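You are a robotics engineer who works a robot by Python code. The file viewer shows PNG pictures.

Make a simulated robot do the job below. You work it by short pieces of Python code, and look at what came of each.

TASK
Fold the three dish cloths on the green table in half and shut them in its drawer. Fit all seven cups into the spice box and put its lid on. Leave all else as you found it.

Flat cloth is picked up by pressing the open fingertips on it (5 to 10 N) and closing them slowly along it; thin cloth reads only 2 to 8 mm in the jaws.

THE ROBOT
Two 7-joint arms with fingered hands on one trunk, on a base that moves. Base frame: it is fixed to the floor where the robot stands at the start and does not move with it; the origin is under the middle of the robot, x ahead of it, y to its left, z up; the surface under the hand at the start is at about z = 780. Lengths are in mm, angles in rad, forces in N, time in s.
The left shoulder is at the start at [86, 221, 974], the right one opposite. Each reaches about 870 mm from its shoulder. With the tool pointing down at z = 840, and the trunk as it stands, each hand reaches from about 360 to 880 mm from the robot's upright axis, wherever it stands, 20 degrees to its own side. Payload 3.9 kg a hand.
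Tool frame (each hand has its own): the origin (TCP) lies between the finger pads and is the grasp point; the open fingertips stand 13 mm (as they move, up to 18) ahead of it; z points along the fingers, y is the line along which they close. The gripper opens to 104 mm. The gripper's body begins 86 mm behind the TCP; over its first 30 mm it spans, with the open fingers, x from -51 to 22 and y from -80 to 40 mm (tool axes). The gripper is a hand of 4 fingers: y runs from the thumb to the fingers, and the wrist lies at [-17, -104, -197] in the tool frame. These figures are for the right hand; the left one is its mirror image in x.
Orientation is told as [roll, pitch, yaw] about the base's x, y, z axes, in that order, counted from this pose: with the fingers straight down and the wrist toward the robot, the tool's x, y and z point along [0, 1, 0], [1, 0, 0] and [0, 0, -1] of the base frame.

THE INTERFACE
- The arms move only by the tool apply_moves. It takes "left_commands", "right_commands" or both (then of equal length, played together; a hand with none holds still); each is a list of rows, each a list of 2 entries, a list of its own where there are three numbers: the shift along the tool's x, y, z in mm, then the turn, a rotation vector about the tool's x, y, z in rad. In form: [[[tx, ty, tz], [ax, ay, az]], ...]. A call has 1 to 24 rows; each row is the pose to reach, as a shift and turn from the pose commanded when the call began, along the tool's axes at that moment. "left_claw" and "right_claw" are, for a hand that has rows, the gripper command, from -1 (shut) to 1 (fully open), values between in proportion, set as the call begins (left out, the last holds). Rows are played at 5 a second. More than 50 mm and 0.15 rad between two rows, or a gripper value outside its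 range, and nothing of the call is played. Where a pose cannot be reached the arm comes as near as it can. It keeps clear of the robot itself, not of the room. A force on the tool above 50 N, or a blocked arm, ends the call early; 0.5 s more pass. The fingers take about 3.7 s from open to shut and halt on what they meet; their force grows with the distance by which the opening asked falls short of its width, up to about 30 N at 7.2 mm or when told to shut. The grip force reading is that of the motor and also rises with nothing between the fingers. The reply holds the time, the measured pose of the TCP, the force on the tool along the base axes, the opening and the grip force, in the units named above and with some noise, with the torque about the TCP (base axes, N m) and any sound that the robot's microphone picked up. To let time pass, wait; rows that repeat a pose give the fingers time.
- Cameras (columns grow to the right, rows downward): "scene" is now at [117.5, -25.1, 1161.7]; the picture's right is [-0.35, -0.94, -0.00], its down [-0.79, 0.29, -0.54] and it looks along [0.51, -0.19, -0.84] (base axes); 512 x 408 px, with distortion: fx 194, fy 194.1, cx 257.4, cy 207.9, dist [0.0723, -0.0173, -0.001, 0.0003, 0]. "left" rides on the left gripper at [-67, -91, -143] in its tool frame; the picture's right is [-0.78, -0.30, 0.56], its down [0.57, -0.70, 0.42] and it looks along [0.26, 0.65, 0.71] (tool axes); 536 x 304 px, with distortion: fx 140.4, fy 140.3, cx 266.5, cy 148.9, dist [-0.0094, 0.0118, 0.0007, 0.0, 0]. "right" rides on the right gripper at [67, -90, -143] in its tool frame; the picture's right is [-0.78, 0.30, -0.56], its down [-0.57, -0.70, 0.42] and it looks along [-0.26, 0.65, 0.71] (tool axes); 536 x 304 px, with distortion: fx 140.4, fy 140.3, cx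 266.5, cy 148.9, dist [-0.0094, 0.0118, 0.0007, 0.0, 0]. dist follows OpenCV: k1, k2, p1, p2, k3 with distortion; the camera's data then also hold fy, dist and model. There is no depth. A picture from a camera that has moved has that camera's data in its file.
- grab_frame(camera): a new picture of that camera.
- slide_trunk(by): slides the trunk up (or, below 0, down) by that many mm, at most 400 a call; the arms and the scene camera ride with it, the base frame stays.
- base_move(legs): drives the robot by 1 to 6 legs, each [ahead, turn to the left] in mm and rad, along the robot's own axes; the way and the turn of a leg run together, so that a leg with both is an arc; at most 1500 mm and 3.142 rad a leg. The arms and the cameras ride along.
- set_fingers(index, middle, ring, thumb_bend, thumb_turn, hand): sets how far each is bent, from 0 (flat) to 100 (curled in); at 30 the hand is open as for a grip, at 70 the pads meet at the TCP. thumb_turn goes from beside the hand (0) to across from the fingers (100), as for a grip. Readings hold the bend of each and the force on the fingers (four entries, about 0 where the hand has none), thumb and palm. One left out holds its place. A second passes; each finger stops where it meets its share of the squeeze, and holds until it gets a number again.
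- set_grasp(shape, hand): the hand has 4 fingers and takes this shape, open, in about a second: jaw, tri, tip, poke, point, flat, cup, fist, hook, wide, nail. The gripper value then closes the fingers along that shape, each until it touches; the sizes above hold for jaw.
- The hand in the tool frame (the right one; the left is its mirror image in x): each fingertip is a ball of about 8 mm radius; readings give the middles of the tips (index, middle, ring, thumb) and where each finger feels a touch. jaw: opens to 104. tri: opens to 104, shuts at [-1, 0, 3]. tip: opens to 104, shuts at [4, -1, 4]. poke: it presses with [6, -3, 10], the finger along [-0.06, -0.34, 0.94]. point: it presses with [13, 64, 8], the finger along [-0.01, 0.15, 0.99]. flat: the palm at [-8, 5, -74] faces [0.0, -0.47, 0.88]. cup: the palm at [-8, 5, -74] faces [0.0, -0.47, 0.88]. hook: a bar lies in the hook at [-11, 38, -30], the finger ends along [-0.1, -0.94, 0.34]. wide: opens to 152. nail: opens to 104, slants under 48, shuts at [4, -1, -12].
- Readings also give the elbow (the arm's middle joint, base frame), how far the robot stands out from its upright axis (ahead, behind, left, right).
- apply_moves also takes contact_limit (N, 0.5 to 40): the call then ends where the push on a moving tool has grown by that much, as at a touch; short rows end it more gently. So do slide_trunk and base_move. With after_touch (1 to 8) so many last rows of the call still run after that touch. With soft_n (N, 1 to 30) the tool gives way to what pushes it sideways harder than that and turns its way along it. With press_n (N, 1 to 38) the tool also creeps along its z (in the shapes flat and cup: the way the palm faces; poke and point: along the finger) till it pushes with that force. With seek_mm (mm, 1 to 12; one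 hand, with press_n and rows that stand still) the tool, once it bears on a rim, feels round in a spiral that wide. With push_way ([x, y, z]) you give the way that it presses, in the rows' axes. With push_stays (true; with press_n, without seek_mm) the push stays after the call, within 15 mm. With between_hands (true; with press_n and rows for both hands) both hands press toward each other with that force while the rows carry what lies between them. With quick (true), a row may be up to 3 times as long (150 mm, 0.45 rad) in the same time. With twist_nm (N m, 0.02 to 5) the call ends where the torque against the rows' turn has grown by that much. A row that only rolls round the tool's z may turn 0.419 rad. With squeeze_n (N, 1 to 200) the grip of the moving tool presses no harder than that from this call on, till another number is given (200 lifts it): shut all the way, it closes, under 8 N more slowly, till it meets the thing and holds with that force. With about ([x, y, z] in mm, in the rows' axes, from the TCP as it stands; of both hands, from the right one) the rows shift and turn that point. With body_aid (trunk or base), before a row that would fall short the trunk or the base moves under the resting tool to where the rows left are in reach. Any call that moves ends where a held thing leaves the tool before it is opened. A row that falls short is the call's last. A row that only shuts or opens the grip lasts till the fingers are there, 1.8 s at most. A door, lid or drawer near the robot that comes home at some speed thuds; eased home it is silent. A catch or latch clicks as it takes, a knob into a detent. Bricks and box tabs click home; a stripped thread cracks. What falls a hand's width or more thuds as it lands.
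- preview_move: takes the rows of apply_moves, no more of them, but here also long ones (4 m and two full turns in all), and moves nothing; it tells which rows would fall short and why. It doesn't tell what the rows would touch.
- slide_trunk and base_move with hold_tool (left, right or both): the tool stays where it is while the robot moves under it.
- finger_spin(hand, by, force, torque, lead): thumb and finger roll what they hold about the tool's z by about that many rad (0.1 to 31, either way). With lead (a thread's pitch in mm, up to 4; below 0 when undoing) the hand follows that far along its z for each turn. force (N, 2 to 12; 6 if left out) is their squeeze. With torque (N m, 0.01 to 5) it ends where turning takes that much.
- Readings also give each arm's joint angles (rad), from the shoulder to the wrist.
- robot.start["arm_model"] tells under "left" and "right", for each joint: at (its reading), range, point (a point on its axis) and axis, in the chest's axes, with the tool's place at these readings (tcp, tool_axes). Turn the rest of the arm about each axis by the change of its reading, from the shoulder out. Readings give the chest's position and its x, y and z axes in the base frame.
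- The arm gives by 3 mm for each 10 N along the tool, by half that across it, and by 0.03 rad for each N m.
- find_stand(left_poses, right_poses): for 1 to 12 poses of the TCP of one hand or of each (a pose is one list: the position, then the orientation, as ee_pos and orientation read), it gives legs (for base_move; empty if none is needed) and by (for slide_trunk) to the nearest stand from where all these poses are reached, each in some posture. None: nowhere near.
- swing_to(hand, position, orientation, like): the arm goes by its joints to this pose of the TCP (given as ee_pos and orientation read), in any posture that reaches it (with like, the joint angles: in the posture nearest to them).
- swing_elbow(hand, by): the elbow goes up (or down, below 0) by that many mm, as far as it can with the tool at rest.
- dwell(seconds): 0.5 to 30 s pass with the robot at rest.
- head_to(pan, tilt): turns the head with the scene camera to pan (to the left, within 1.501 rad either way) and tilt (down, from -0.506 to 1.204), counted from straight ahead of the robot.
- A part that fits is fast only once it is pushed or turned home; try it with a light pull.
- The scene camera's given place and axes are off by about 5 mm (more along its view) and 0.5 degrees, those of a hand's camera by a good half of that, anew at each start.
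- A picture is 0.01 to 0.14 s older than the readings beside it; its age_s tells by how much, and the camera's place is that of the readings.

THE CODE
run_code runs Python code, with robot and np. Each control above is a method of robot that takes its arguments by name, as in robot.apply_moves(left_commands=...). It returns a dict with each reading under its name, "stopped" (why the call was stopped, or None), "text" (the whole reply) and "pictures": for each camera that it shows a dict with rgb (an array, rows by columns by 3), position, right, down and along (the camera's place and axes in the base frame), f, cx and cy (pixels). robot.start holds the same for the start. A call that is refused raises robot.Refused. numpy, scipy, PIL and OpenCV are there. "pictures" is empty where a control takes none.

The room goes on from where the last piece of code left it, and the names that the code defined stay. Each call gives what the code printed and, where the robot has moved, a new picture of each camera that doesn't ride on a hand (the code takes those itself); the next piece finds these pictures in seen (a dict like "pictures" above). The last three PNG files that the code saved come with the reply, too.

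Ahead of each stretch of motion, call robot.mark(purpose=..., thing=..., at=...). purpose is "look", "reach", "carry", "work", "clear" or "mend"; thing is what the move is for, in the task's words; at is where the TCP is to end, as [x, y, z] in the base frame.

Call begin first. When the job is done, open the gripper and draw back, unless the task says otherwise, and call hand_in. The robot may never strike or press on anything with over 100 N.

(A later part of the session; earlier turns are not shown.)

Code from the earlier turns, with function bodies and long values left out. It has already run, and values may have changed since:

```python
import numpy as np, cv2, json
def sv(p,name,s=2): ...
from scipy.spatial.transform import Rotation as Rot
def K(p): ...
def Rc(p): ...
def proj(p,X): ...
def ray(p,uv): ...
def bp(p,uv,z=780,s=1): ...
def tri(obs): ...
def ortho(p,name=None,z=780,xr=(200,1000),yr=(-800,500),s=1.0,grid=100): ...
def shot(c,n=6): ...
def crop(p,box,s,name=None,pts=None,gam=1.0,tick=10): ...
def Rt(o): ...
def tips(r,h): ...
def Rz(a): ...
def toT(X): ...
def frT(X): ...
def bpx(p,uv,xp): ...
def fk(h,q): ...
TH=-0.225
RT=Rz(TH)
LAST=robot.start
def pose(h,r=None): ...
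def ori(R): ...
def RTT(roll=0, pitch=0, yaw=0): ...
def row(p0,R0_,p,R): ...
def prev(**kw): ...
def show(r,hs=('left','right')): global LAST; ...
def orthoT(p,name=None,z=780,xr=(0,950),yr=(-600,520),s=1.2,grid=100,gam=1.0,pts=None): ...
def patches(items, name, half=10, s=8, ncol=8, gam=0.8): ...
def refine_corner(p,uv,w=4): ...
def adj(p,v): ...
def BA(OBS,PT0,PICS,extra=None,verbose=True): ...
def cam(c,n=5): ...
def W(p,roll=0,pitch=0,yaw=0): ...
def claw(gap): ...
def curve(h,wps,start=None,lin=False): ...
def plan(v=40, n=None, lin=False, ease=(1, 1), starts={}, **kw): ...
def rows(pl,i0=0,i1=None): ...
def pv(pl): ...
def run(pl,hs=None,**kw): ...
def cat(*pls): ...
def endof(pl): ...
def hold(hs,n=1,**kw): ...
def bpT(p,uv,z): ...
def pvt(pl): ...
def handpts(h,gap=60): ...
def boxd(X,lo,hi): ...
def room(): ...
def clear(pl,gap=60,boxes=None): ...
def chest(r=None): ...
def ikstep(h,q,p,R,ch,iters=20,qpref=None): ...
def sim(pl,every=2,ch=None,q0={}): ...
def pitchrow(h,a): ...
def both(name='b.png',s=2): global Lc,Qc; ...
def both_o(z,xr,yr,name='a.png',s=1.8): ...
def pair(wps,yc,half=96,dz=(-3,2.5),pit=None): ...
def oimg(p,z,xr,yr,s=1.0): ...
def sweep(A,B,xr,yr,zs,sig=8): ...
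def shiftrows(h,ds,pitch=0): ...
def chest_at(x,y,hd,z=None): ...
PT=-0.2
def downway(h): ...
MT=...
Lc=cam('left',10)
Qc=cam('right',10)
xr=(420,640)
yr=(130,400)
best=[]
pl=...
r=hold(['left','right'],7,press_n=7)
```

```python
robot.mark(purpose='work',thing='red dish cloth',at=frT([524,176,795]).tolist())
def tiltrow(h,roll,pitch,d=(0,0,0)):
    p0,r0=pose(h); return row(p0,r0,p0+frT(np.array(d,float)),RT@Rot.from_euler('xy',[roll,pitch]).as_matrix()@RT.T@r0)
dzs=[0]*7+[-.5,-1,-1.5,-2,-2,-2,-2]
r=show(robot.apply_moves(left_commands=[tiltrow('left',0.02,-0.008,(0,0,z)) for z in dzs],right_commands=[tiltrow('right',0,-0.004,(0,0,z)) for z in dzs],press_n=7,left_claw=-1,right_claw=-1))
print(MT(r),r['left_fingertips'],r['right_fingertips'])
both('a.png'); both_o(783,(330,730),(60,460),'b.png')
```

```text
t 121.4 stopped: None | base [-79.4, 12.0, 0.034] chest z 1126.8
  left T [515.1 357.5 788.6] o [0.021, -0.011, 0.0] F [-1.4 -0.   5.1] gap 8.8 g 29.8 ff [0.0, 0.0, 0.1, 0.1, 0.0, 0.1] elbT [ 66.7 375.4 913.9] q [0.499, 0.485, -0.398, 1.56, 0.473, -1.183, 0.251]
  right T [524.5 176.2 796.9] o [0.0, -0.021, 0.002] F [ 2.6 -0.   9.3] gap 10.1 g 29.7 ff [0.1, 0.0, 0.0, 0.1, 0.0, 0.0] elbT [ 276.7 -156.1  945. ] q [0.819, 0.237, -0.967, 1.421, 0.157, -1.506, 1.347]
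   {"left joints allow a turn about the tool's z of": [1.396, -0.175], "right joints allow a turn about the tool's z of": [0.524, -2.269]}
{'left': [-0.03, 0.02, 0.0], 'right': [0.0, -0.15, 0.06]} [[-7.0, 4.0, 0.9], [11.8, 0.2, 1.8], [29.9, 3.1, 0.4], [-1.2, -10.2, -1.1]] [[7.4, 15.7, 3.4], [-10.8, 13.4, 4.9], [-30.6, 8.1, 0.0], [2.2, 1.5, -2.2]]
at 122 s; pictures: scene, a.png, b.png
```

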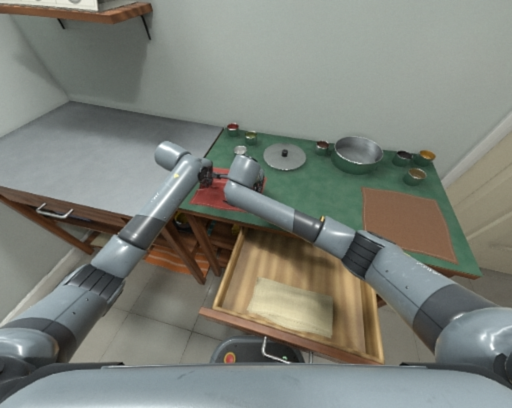

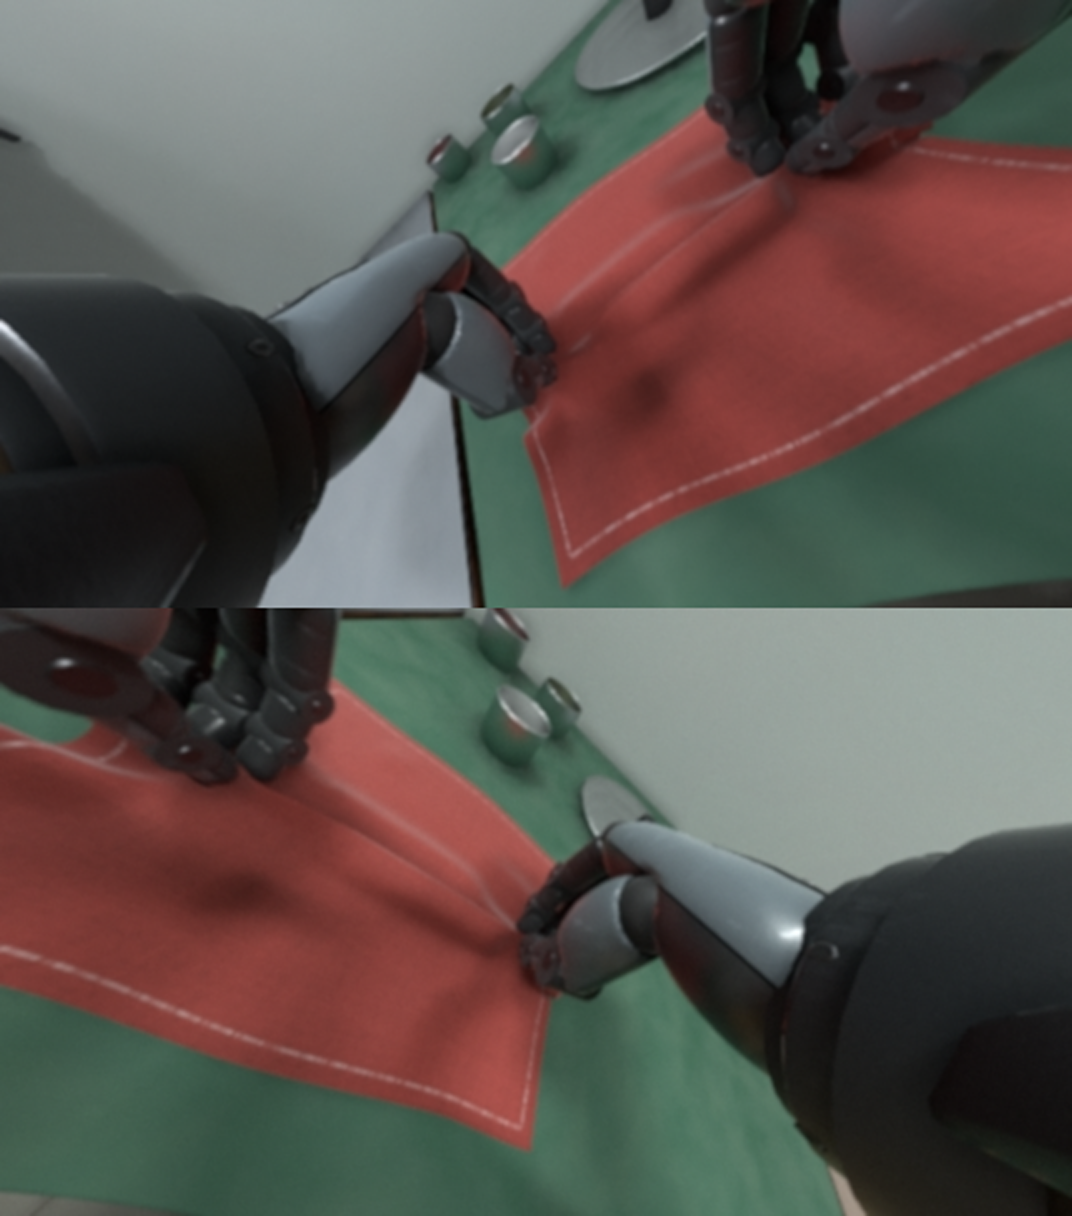

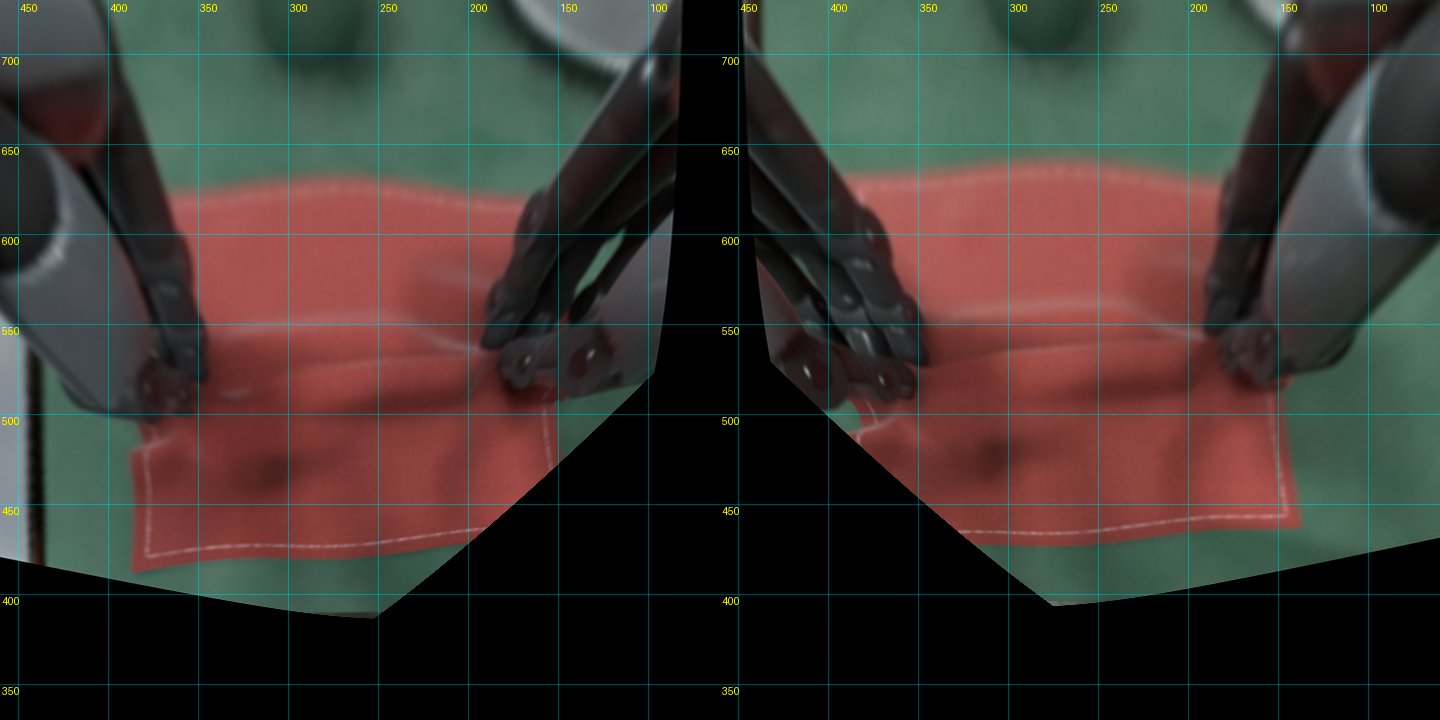

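```python
robot.mark(purpose='work',thing='red dish cloth (fold)',at=frT([505,177,920]).tolist())
pl=plan(left=[W((514,357,840),0.01,-0.005,0),W((503,356,916),0,0,0)],right=[W((521,177,847),0,-0.01,0),W((508,177,922),0,0,0)],v=18)
r=run(pl)
print(r['left_fingertips'],r['right_fingertips'])
both('a.png'); S=cam('scene'); crop(S,(170,130,300,240),9,'b.png')
```

```text
t 124.5 stopped: None | base [-79.4, 12.0, 0.033] chest z 1126.2
  left T [505.2 356.8 913.3] o [0.002, 0.003, 0.002] F [ 0.1 -0.8  0.2] gap 0.0 g 30.2 ff [0.0, 0.0, 0.0, 0.0, 0.0, 0.0] elbT [ 93.4 394.8 945. ] q [0.625, 0.546, -0.29, 1.737, 0.592, -1.489, 0.29]
  right T [509.9 177.2 915.5] o [-0.005, 0.01, 0.001] F [-0.3  0.8  0. ] gap 3.6 g 30.8 ff [0.1, 0.0, 0.0, 0.1, 0.1, 0.0] elbT [ 298.8 -140.8  977.1] q [0.944, 0.234, -0.824, 1.588, 0.265, -1.791, 1.262]
   {"left joints allow a turn about the tool's z of": [1.745, -0.175], "right joints allow a turn about the tool's z of": [0.698, -2.618]}
[[-6.9, 0.8, 3.4], [11.2, -2.3, 3.2], [28.7, 0.7, -0.6], [-0.1, -10.3, 1.1]] [[7.4, 14.0, 3.9], [-11.0, 9.0, 4.6], [-30.1, 4.7, 0.7], [1.6, 1.9, -2.1]]
at 126 s; pictures: scene, a.png, b.png
```

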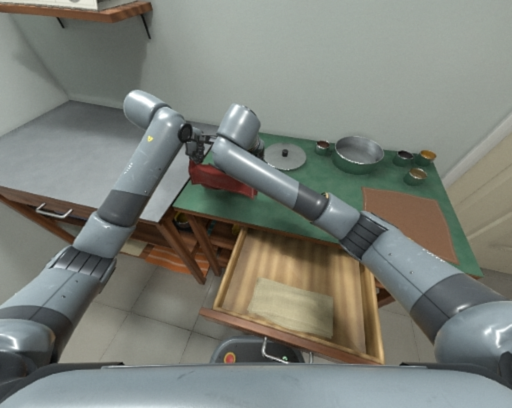

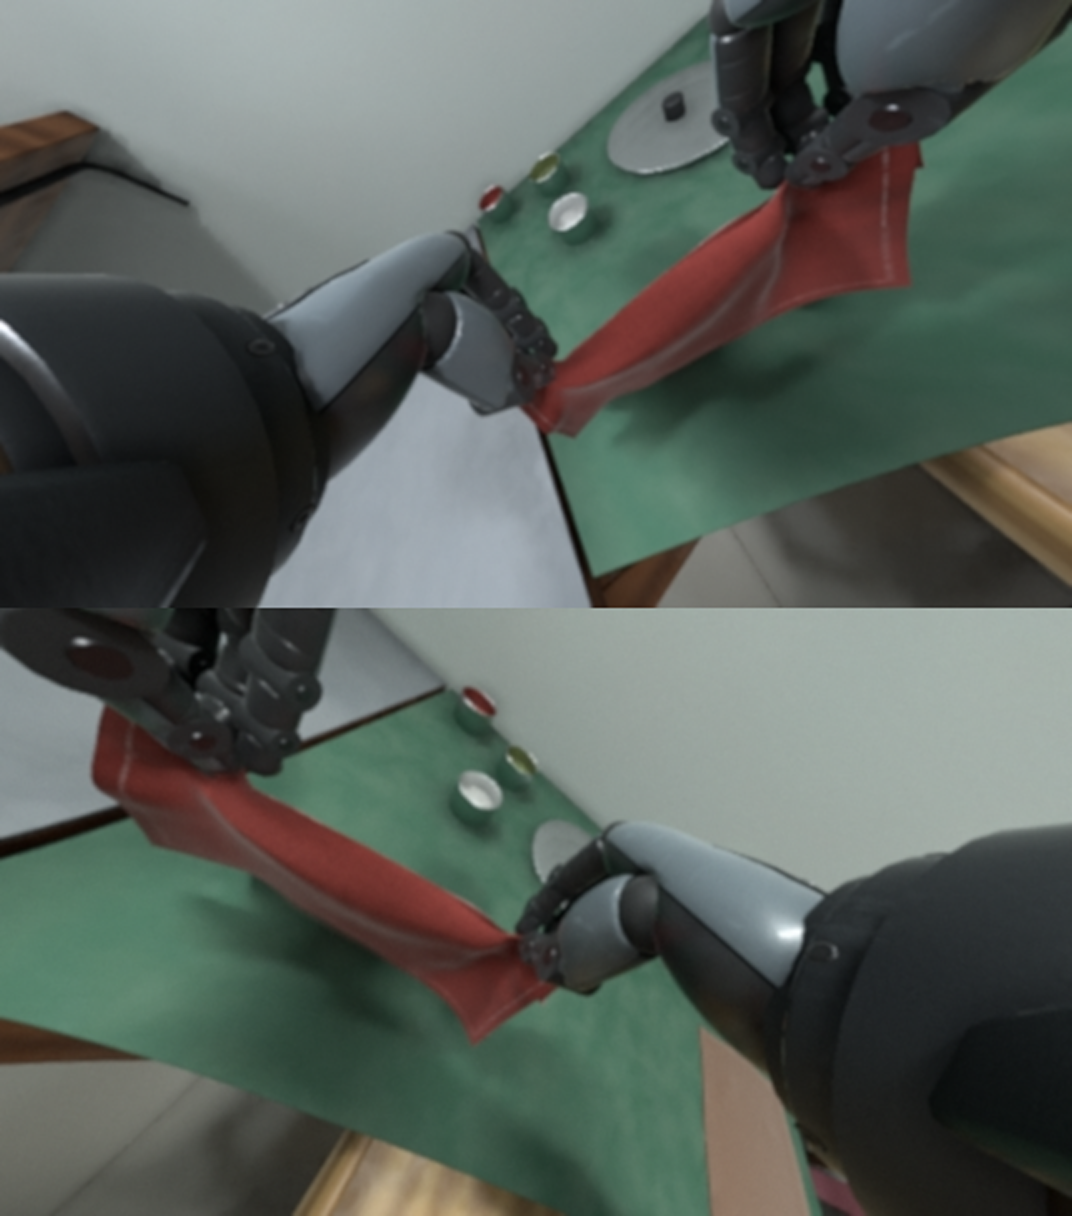

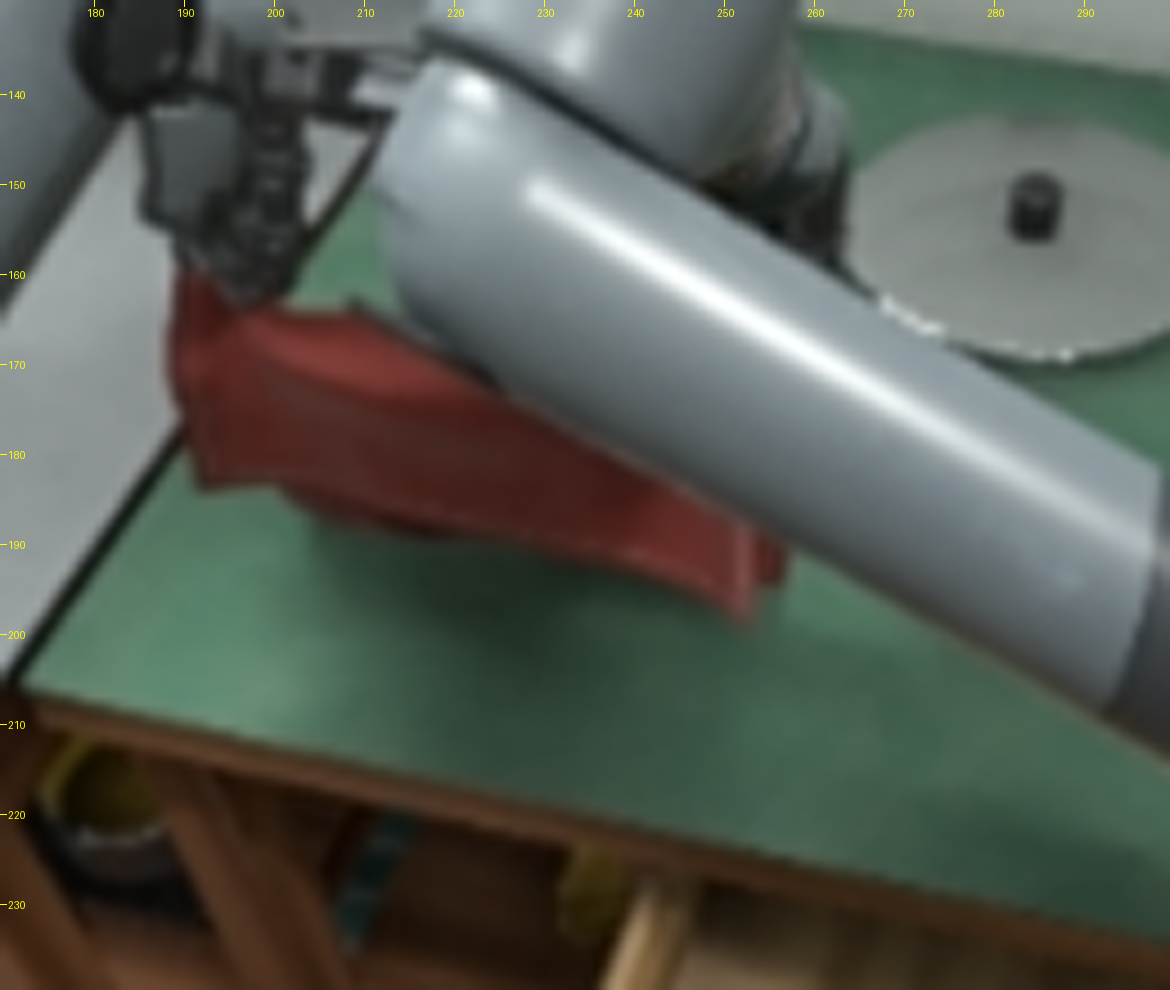

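```python
def future(p,R,leg):
    # pose to take now so that, after this leg, it is (p,R)
    x,y,hd=LAST['robot x, y, heading']; d,a=leg
    c=np.array([x,y,0.]); ch=d*np.sinc(a/2/np.pi); c2=c+ch*np.array([np.cos(hd+a/2),np.sin(hd+a/2),0])
    return c+Rz(-a)@(p-c2),Rz(-a)@R
leg=[-95,TH-LAST['robot x, y, heading'][2]]
robot.mark(purpose='carry',thing='red dish cloth',at=frT([325,-127,710]).tolist())
pl=plan(left=[future(*W((398,52,935)),leg)],right=[future(*W((403,-127,940)),leg)],v=28)
print([toT(w[-1][0]) for w in pl.values()])
if pv(pl):
    r=run(pl)
    r=show(robot.base_move(legs=[leg]))
    both('a.png'); S=cam('scene'); crop(S,(180,150,360,310),7,'b.png')
```

```text
[array([455.1, 207.8, 935. ]), array([505.6,  36. , 940. ])]
preview 8 every row is in reach
t 128.1 stopped: None | base [-79.4, 12.0, 0.034] chest z 1127.2
  left T [455.1 207.4 935.5] o [0.0, -0.002, 0.253] F [ 0.2 -0.7  0.4] gap 0.0 g 29.7 ff [0.1, 0.1, 0.1, 0.1, 0.0, 0.0] elbT [109.5 336.9 920. ] q [0.625, 0.344, -0.55, 2.0, 0.225, -1.805, 0.799]
  right T [504.6  36.6 939.8] o [0.003, 0.007, 0.255] F [-0.6  0.3 -0.3] gap 3.1 g 29.9 ff [0.1, 0.1, 0.1, 0.0, 0.0, 0.1] elbT [ 275.7 -272.4  952.9] q [0.66, 0.59, -0.578, 2.065, 0.442, -1.738, 0.913]
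   {"left joints allow a turn about the tool's z of": [4.014, -0.349], "right joints allow a turn about the tool's z of": [0.349, -4.014]}
t 130.0 stopped: None | base [-172.8, 18.5, -0.229] chest z 1127.1
  left T [399.5  50.8 935.1] o [-0.004, 0.003, -0.007] F [-0.1 -0.6  0.4] gap 0.0 g 29.8 ff [0.1, 0.1, 0.0, 0.1, 0.0, 0.0] elbT [ 99.6 263.9 920.2] q [0.625, 0.342, -0.548, 2.0, 0.229, -1.806, 0.799]
  right T [ 403.3 -127.   939.5] o [0.0, 0.003, -0.007] F [-0.6  0.4 -0.3] gap 3.1 g 29.6 ff [0.1, 0.0, 0.0, 0.0, 0.0, 0.1] elbT [ 101.2 -366.9  953. ] q [0.658, 0.59, -0.579, 2.066, 0.436, -1.738, 0.915]
at 131 s; pictures: scene, a.png, b.png
```

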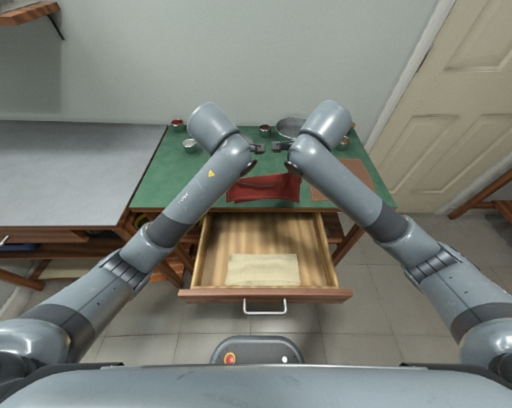

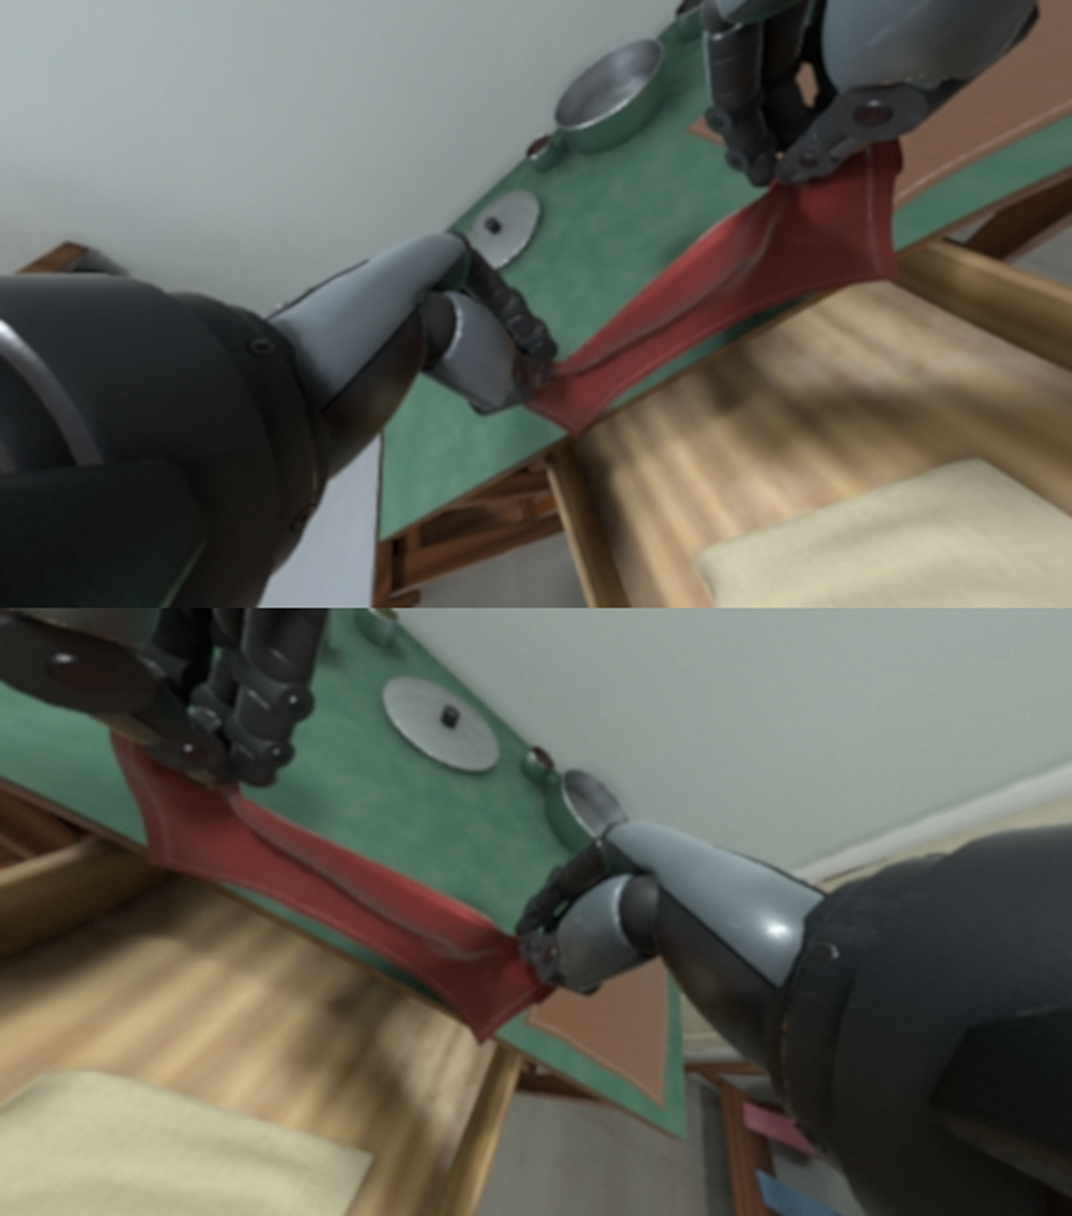

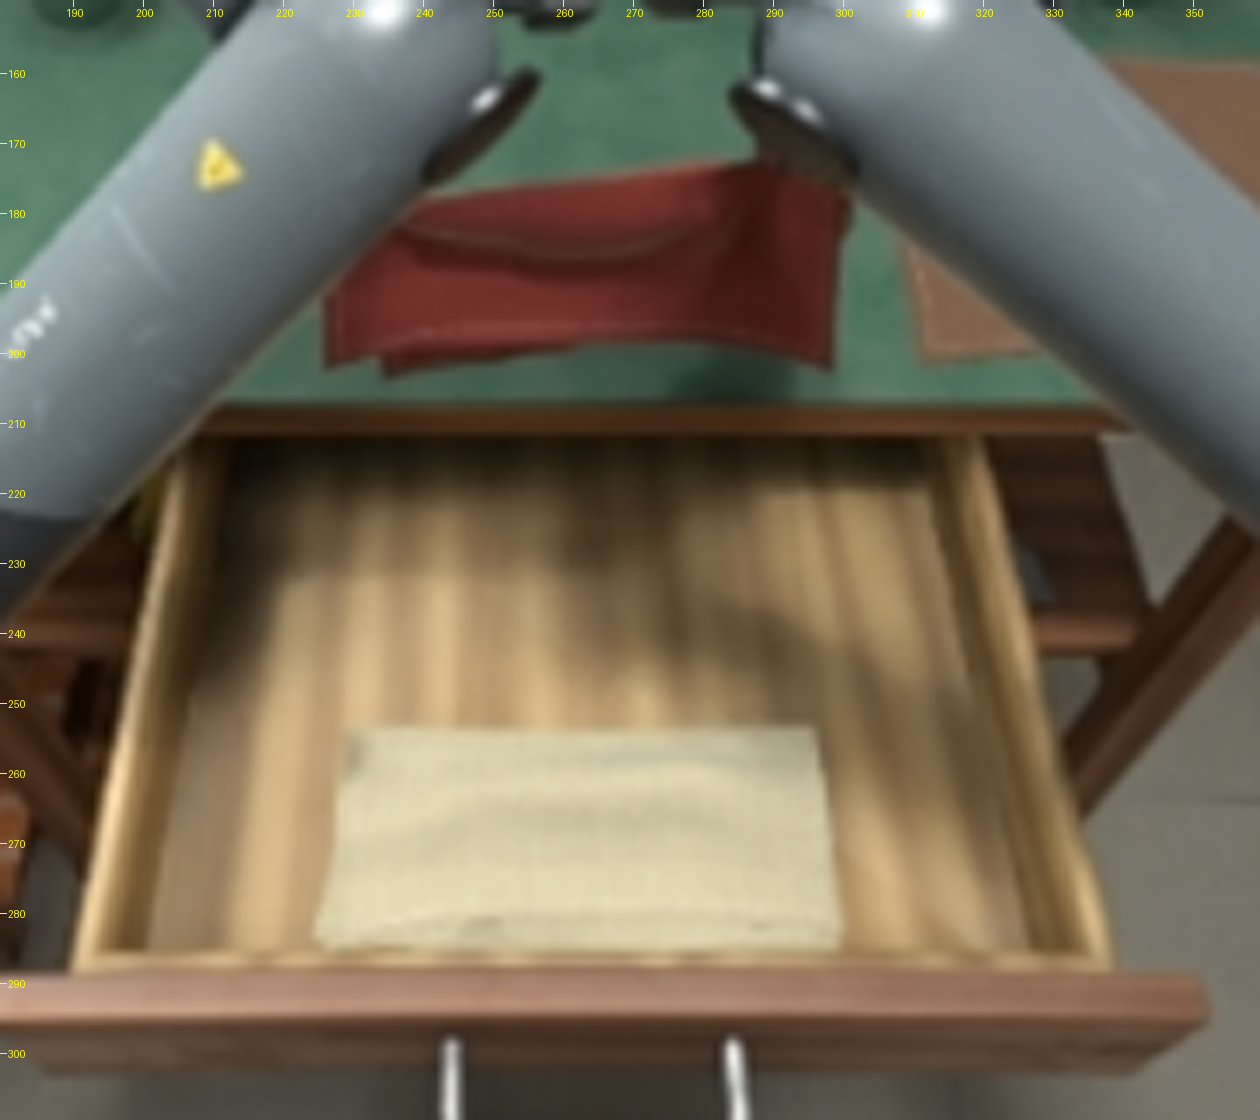

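```python
for nm,a,b,c in (('NL',(226.3,202.3),(288,218.5),(74.5,128)),('NR',(298.3,202.3),(449.5,140),(240,218.5))):
    X,res=tri([(S,a,1),(Lc,b,1),(Qc,c,1)]); print(nm,toT(X),res)
for xp in (395,410,425): print(xp,bpx(S,[(234.3,203.5),(262,199.5),(262,198.8),(240,178),(285,172.5)],xp).round().tolist())
crop(Lc,(230,50,470,240),6,'a.png',gam=0.7);crop(Qc,(40,40,290,230),6,'b.png',gam=0.7)
```

```text
NL [371.3  87.5 832.3] [0.4, 1.0, 0.9]
NR [ 361.8 -150.6  845.3] [1.4, 2.8, 3.7]
395 [[395.0, 66.0, 797.0], [395.0, -32.0, 820.0], [395.0, -32.0, 823.0], [395.0, 37.0, 920.0], [395.0, -98.0, 942.0]]
410 [[410.0, 68.0, 779.0], [410.0, -33.0, 802.0], [410.0, -33.0, 806.0], [410.0, 39.0, 906.0], [410.0, -100.0, 929.0]]
425 [[425.0, 71.0, 761.0], [425.0, -33.0, 785.0], [425.0, -33.0, 789.0], [425.0, 41.0, 892.0], [425.0, -103.0, 916.0]]
at 131 s; pictures: a.png, b.png
```

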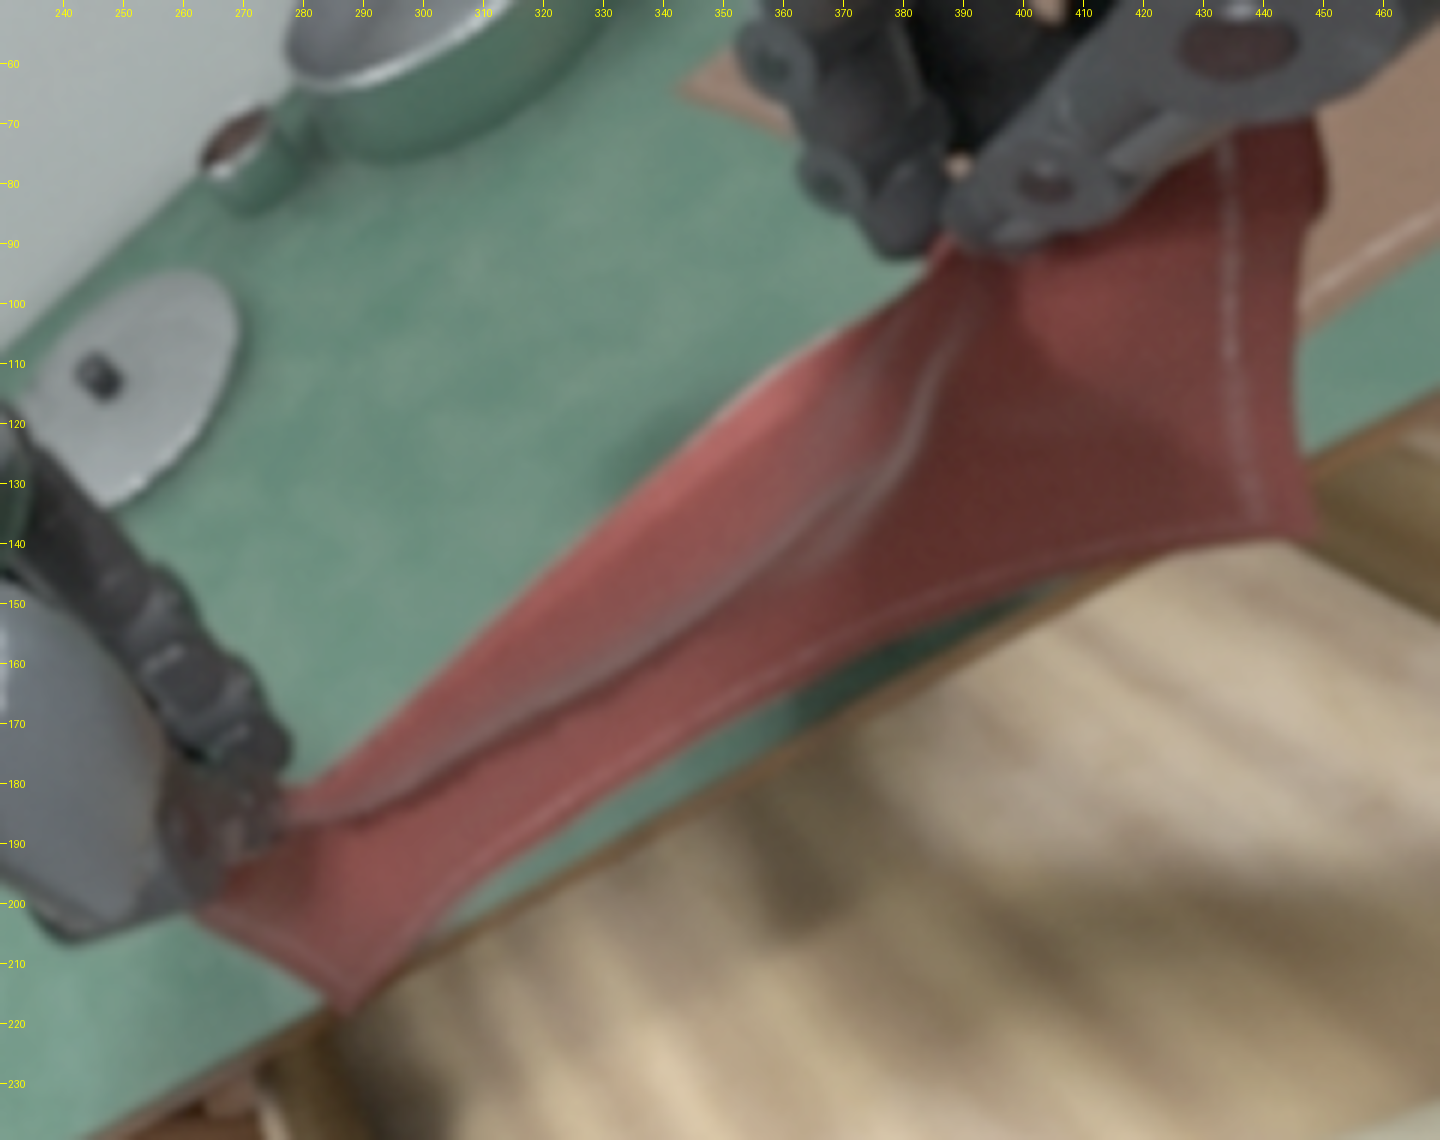

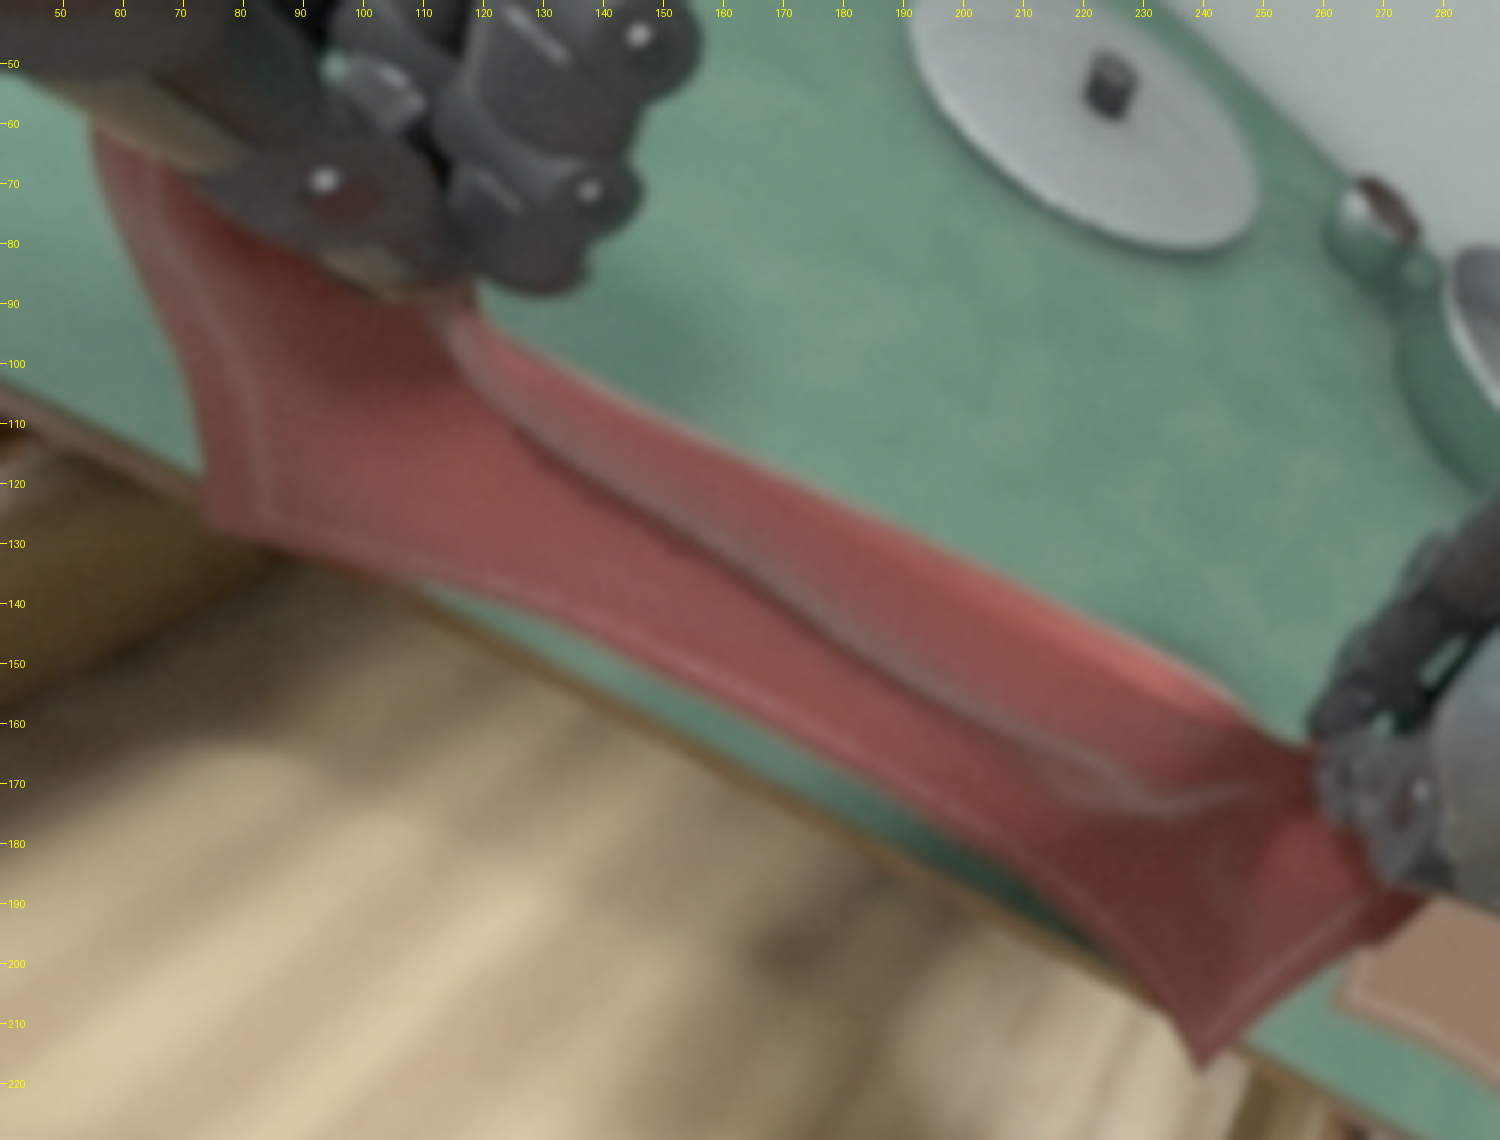

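```python
def pair2(wps,yl,yr,dxr=3):
    return dict(left=[W((w[0],yl,w[1]-3),0,w[2] if len(w)>2 else 0,0) for w in wps],right=[W((w[0]+dxr,yr,w[1]+2.5),0,w[2] if len(w)>2 else 0,0) for w in wps])
pa=plan(**pair2([(330,905),(250,848),(219,824)],51,-126),v=26)
pb=plan(**pair2([(234,805),(249,785),(279,760,-0.04),(306,733,-0.08),(322,710,-0.1)],51,-126),v=15,starts=endof(pa))
print({h:c.min() for h,c in clear(cat(pa,pb),10).items()})
if pv(pa) and pv(cat(pa,pb)):
    r=run(pa)
    both('a.png')
    r=run(pb)
    both('b.png'); both_o(668,(100,450),(-260,190),'c.png',1.6)
```

```text
{'left': np.float64(27.787300965058556), 'right': np.float64(25.648252087109483)}
preview 11 every row is in reach
preview 24 every row is in reach
t 134.2 stopped: None | base [-172.8, 18.5, -0.229] chest z 1127.3
  left T [218.8  50.4 821.3] o [-0.0, -0.002, 0.0] F [ 0.2 -0.7  0.2] gap 0.0 g 30.6 ff [0.0, 0.1, 0.0, 0.0, 0.0, 0.1] elbT [-60.4 326.8 867.1] q [0.079, 0.524, -0.923, 2.428, -0.187, -1.7, 1.009]
  right T [ 221.2 -126.9  826.7] o [0.002, 0.002, 0.003] F [-0.4  0.4  0. ] gap 1.6 g 29.6 ff [0.0, 0.0, 0.1, 0.0, 0.0, 0.0] elbT [ -61.4 -413.2  895.1] q [0.075, 0.707, -0.85, 2.512, -0.052, -1.642, 1.056]
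   {"left joints allow a turn about the tool's z of": [4.712, -0.349], "right joints allow a turn about the tool's z of": [0.349, -4.712]}
t 138.3 stopped: None | base [-172.9, 18.5, -0.229] chest z 1127.6
  left T [321.7  51.3 706.7] o [0.0, -0.094, -0.0] F [-0.5 -0.4  0.6] gap 0.0 g 29.9 ff [0.1, 0.1, 0.1, 0.1, 0.1, 0.0] elbT [-37.4 319.7 869. ] q [0.152, 0.501, -0.901, 1.934, -0.222, -1.229, 1.098]
  right T [ 325.8 -126.2  712.5] o [-0.005, -0.098, -0.006] F [-0.7  0.3  0.2] gap 1.4 g 30.4 ff [0.0, 0.0, 0.0, 0.0, 0.0, 0.1] elbT [ -38.7 -390.6  885.1] q [0.15, 0.62, -0.878, 1.99, -0.157, -1.197, 1.115]
   {"left joints allow a turn about the tool's z of": [4.538, -0.349], "right joints allow a turn about the tool's z of": [0.349, -4.538]}
at 138 s; pictures: scene, a.png, b.png, c.png
```

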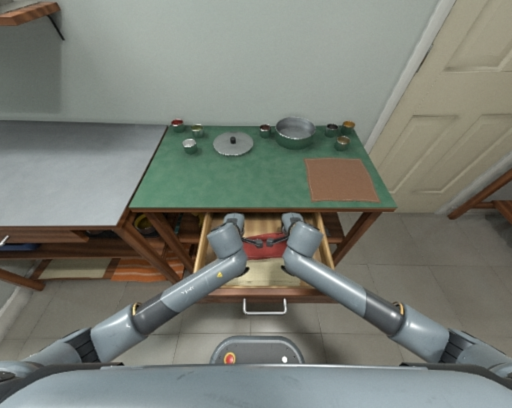

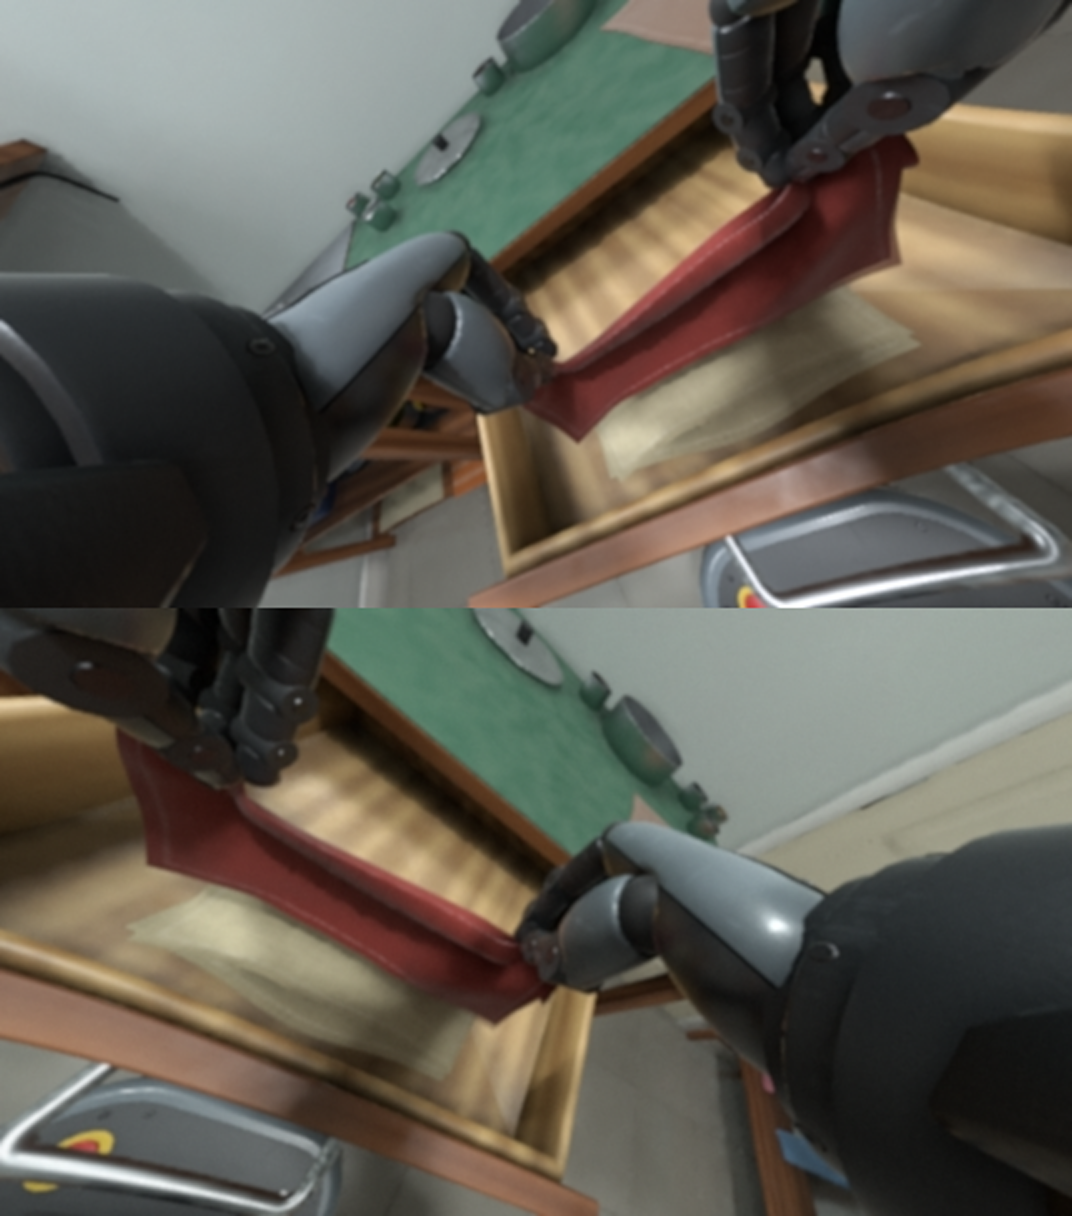

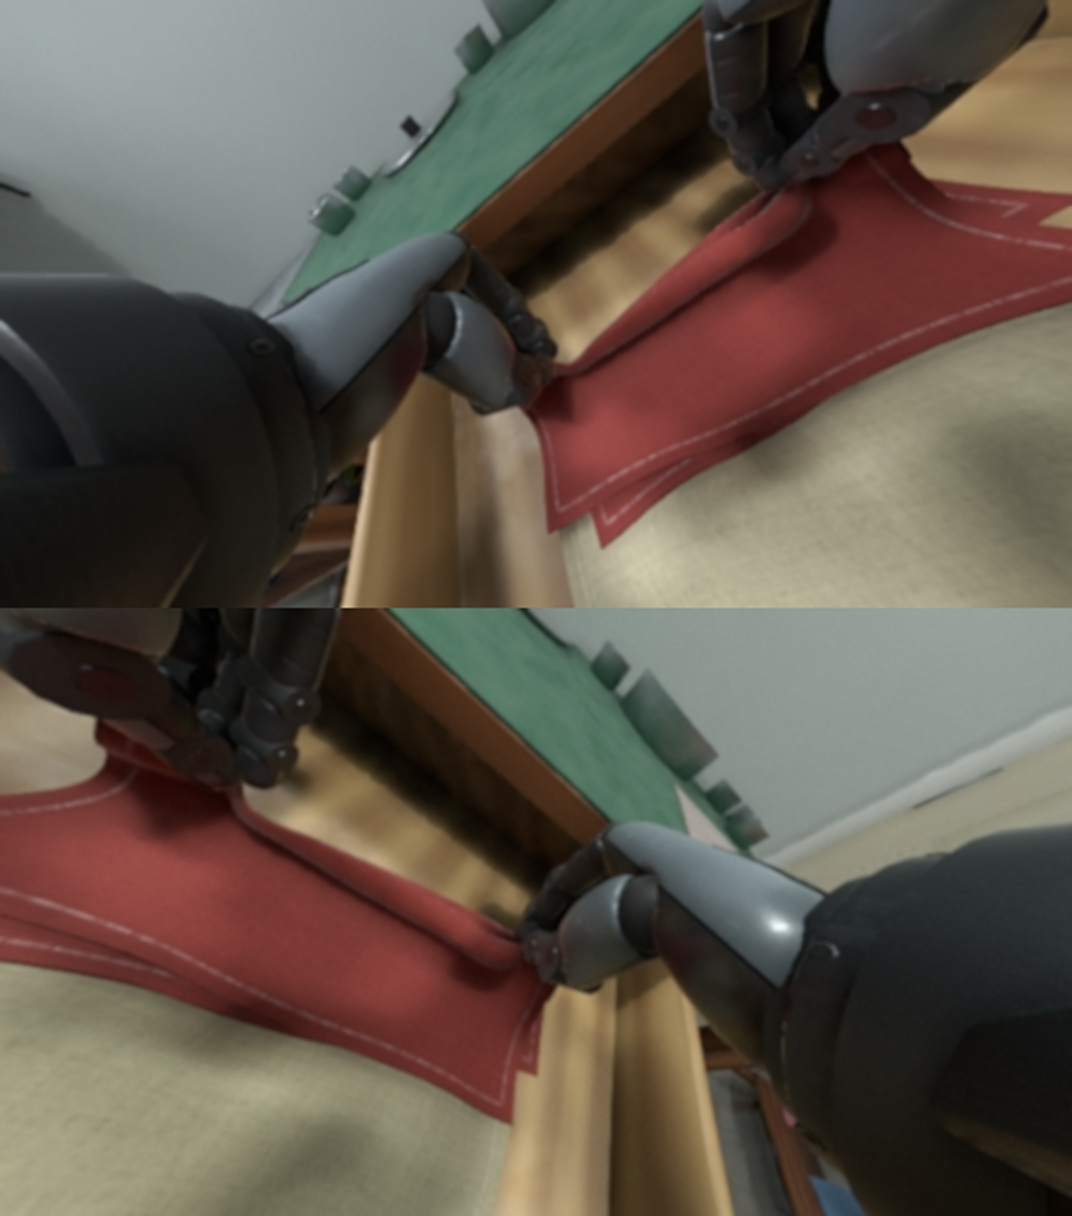

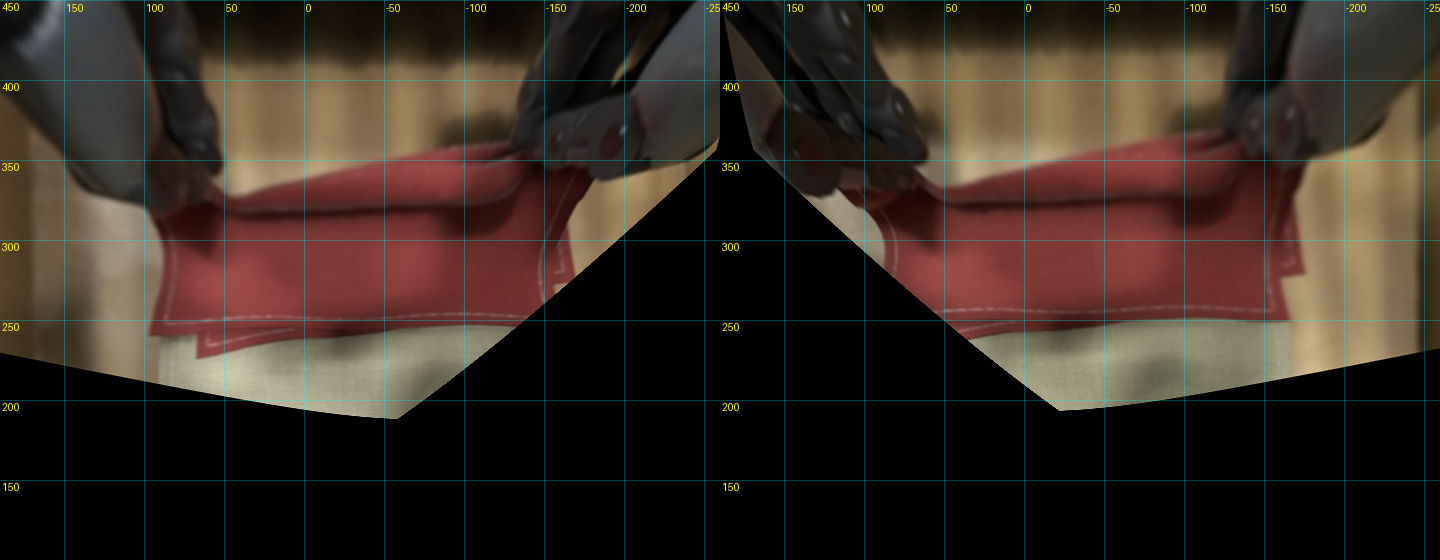

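```python
pa=plan(**pair2([(338,703,-0.22),(352,694,-0.36)],52,-127,dxr=4),v=12)
pb=plan(**pair2([(357,694,-0.4)],52,-127,dxr=4),n=6,starts=endof(pa))
print({h:c.min() for h,c in clear(pa,10).items()},{h:c.min() for h,c in clear(pb,30).items()})
if pv(cat(pa,pb)):
    r=run(pa)
    both('a.png'); both_o(668,(100,450),(-260,190),'c.png',1.6)
```

```text
{'left': np.float64(14.612744496390064), 'right': np.float64(14.343662785293759)} {'left': np.float64(10.280195144892332), 'right': np.float64(6.404082024662618)}
preview 16 every row is in reach
t 140.5 stopped: None | base [-172.9, 18.5, -0.229] chest z 1126.8
  left T [351.4  51.2 691.4] o [0.004, -0.363, -0.004] F [-0.3 -0.4  1.2] gap 0.0 g 30.3 ff [0.0, 0.1, 0.1, 0.0, 0.0, 0.0] elbT [-53.1 317.1 864. ] q [0.103, 0.489, -0.927, 1.761, -0.611, -0.965, 1.335]
  right T [ 355.6 -126.4  697. ] o [0.002, -0.365, 0.003] F [-0.5  0.7  1.1] gap 1.4 g 30.2 ff [0.0, 0.1, 0.1, 0.1, 0.0, 0.0] elbT [ -56.5 -385.4  877.9] q [0.093, 0.597, -0.897, 1.817, -0.555, -0.92, 1.349]
   {"left joints allow a turn about the tool's z of": [4.887, -0.524], "right joints allow a turn about the tool's z of": [0.524, -6.283]}
at 141 s; pictures: scene, a.png, c.png
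```

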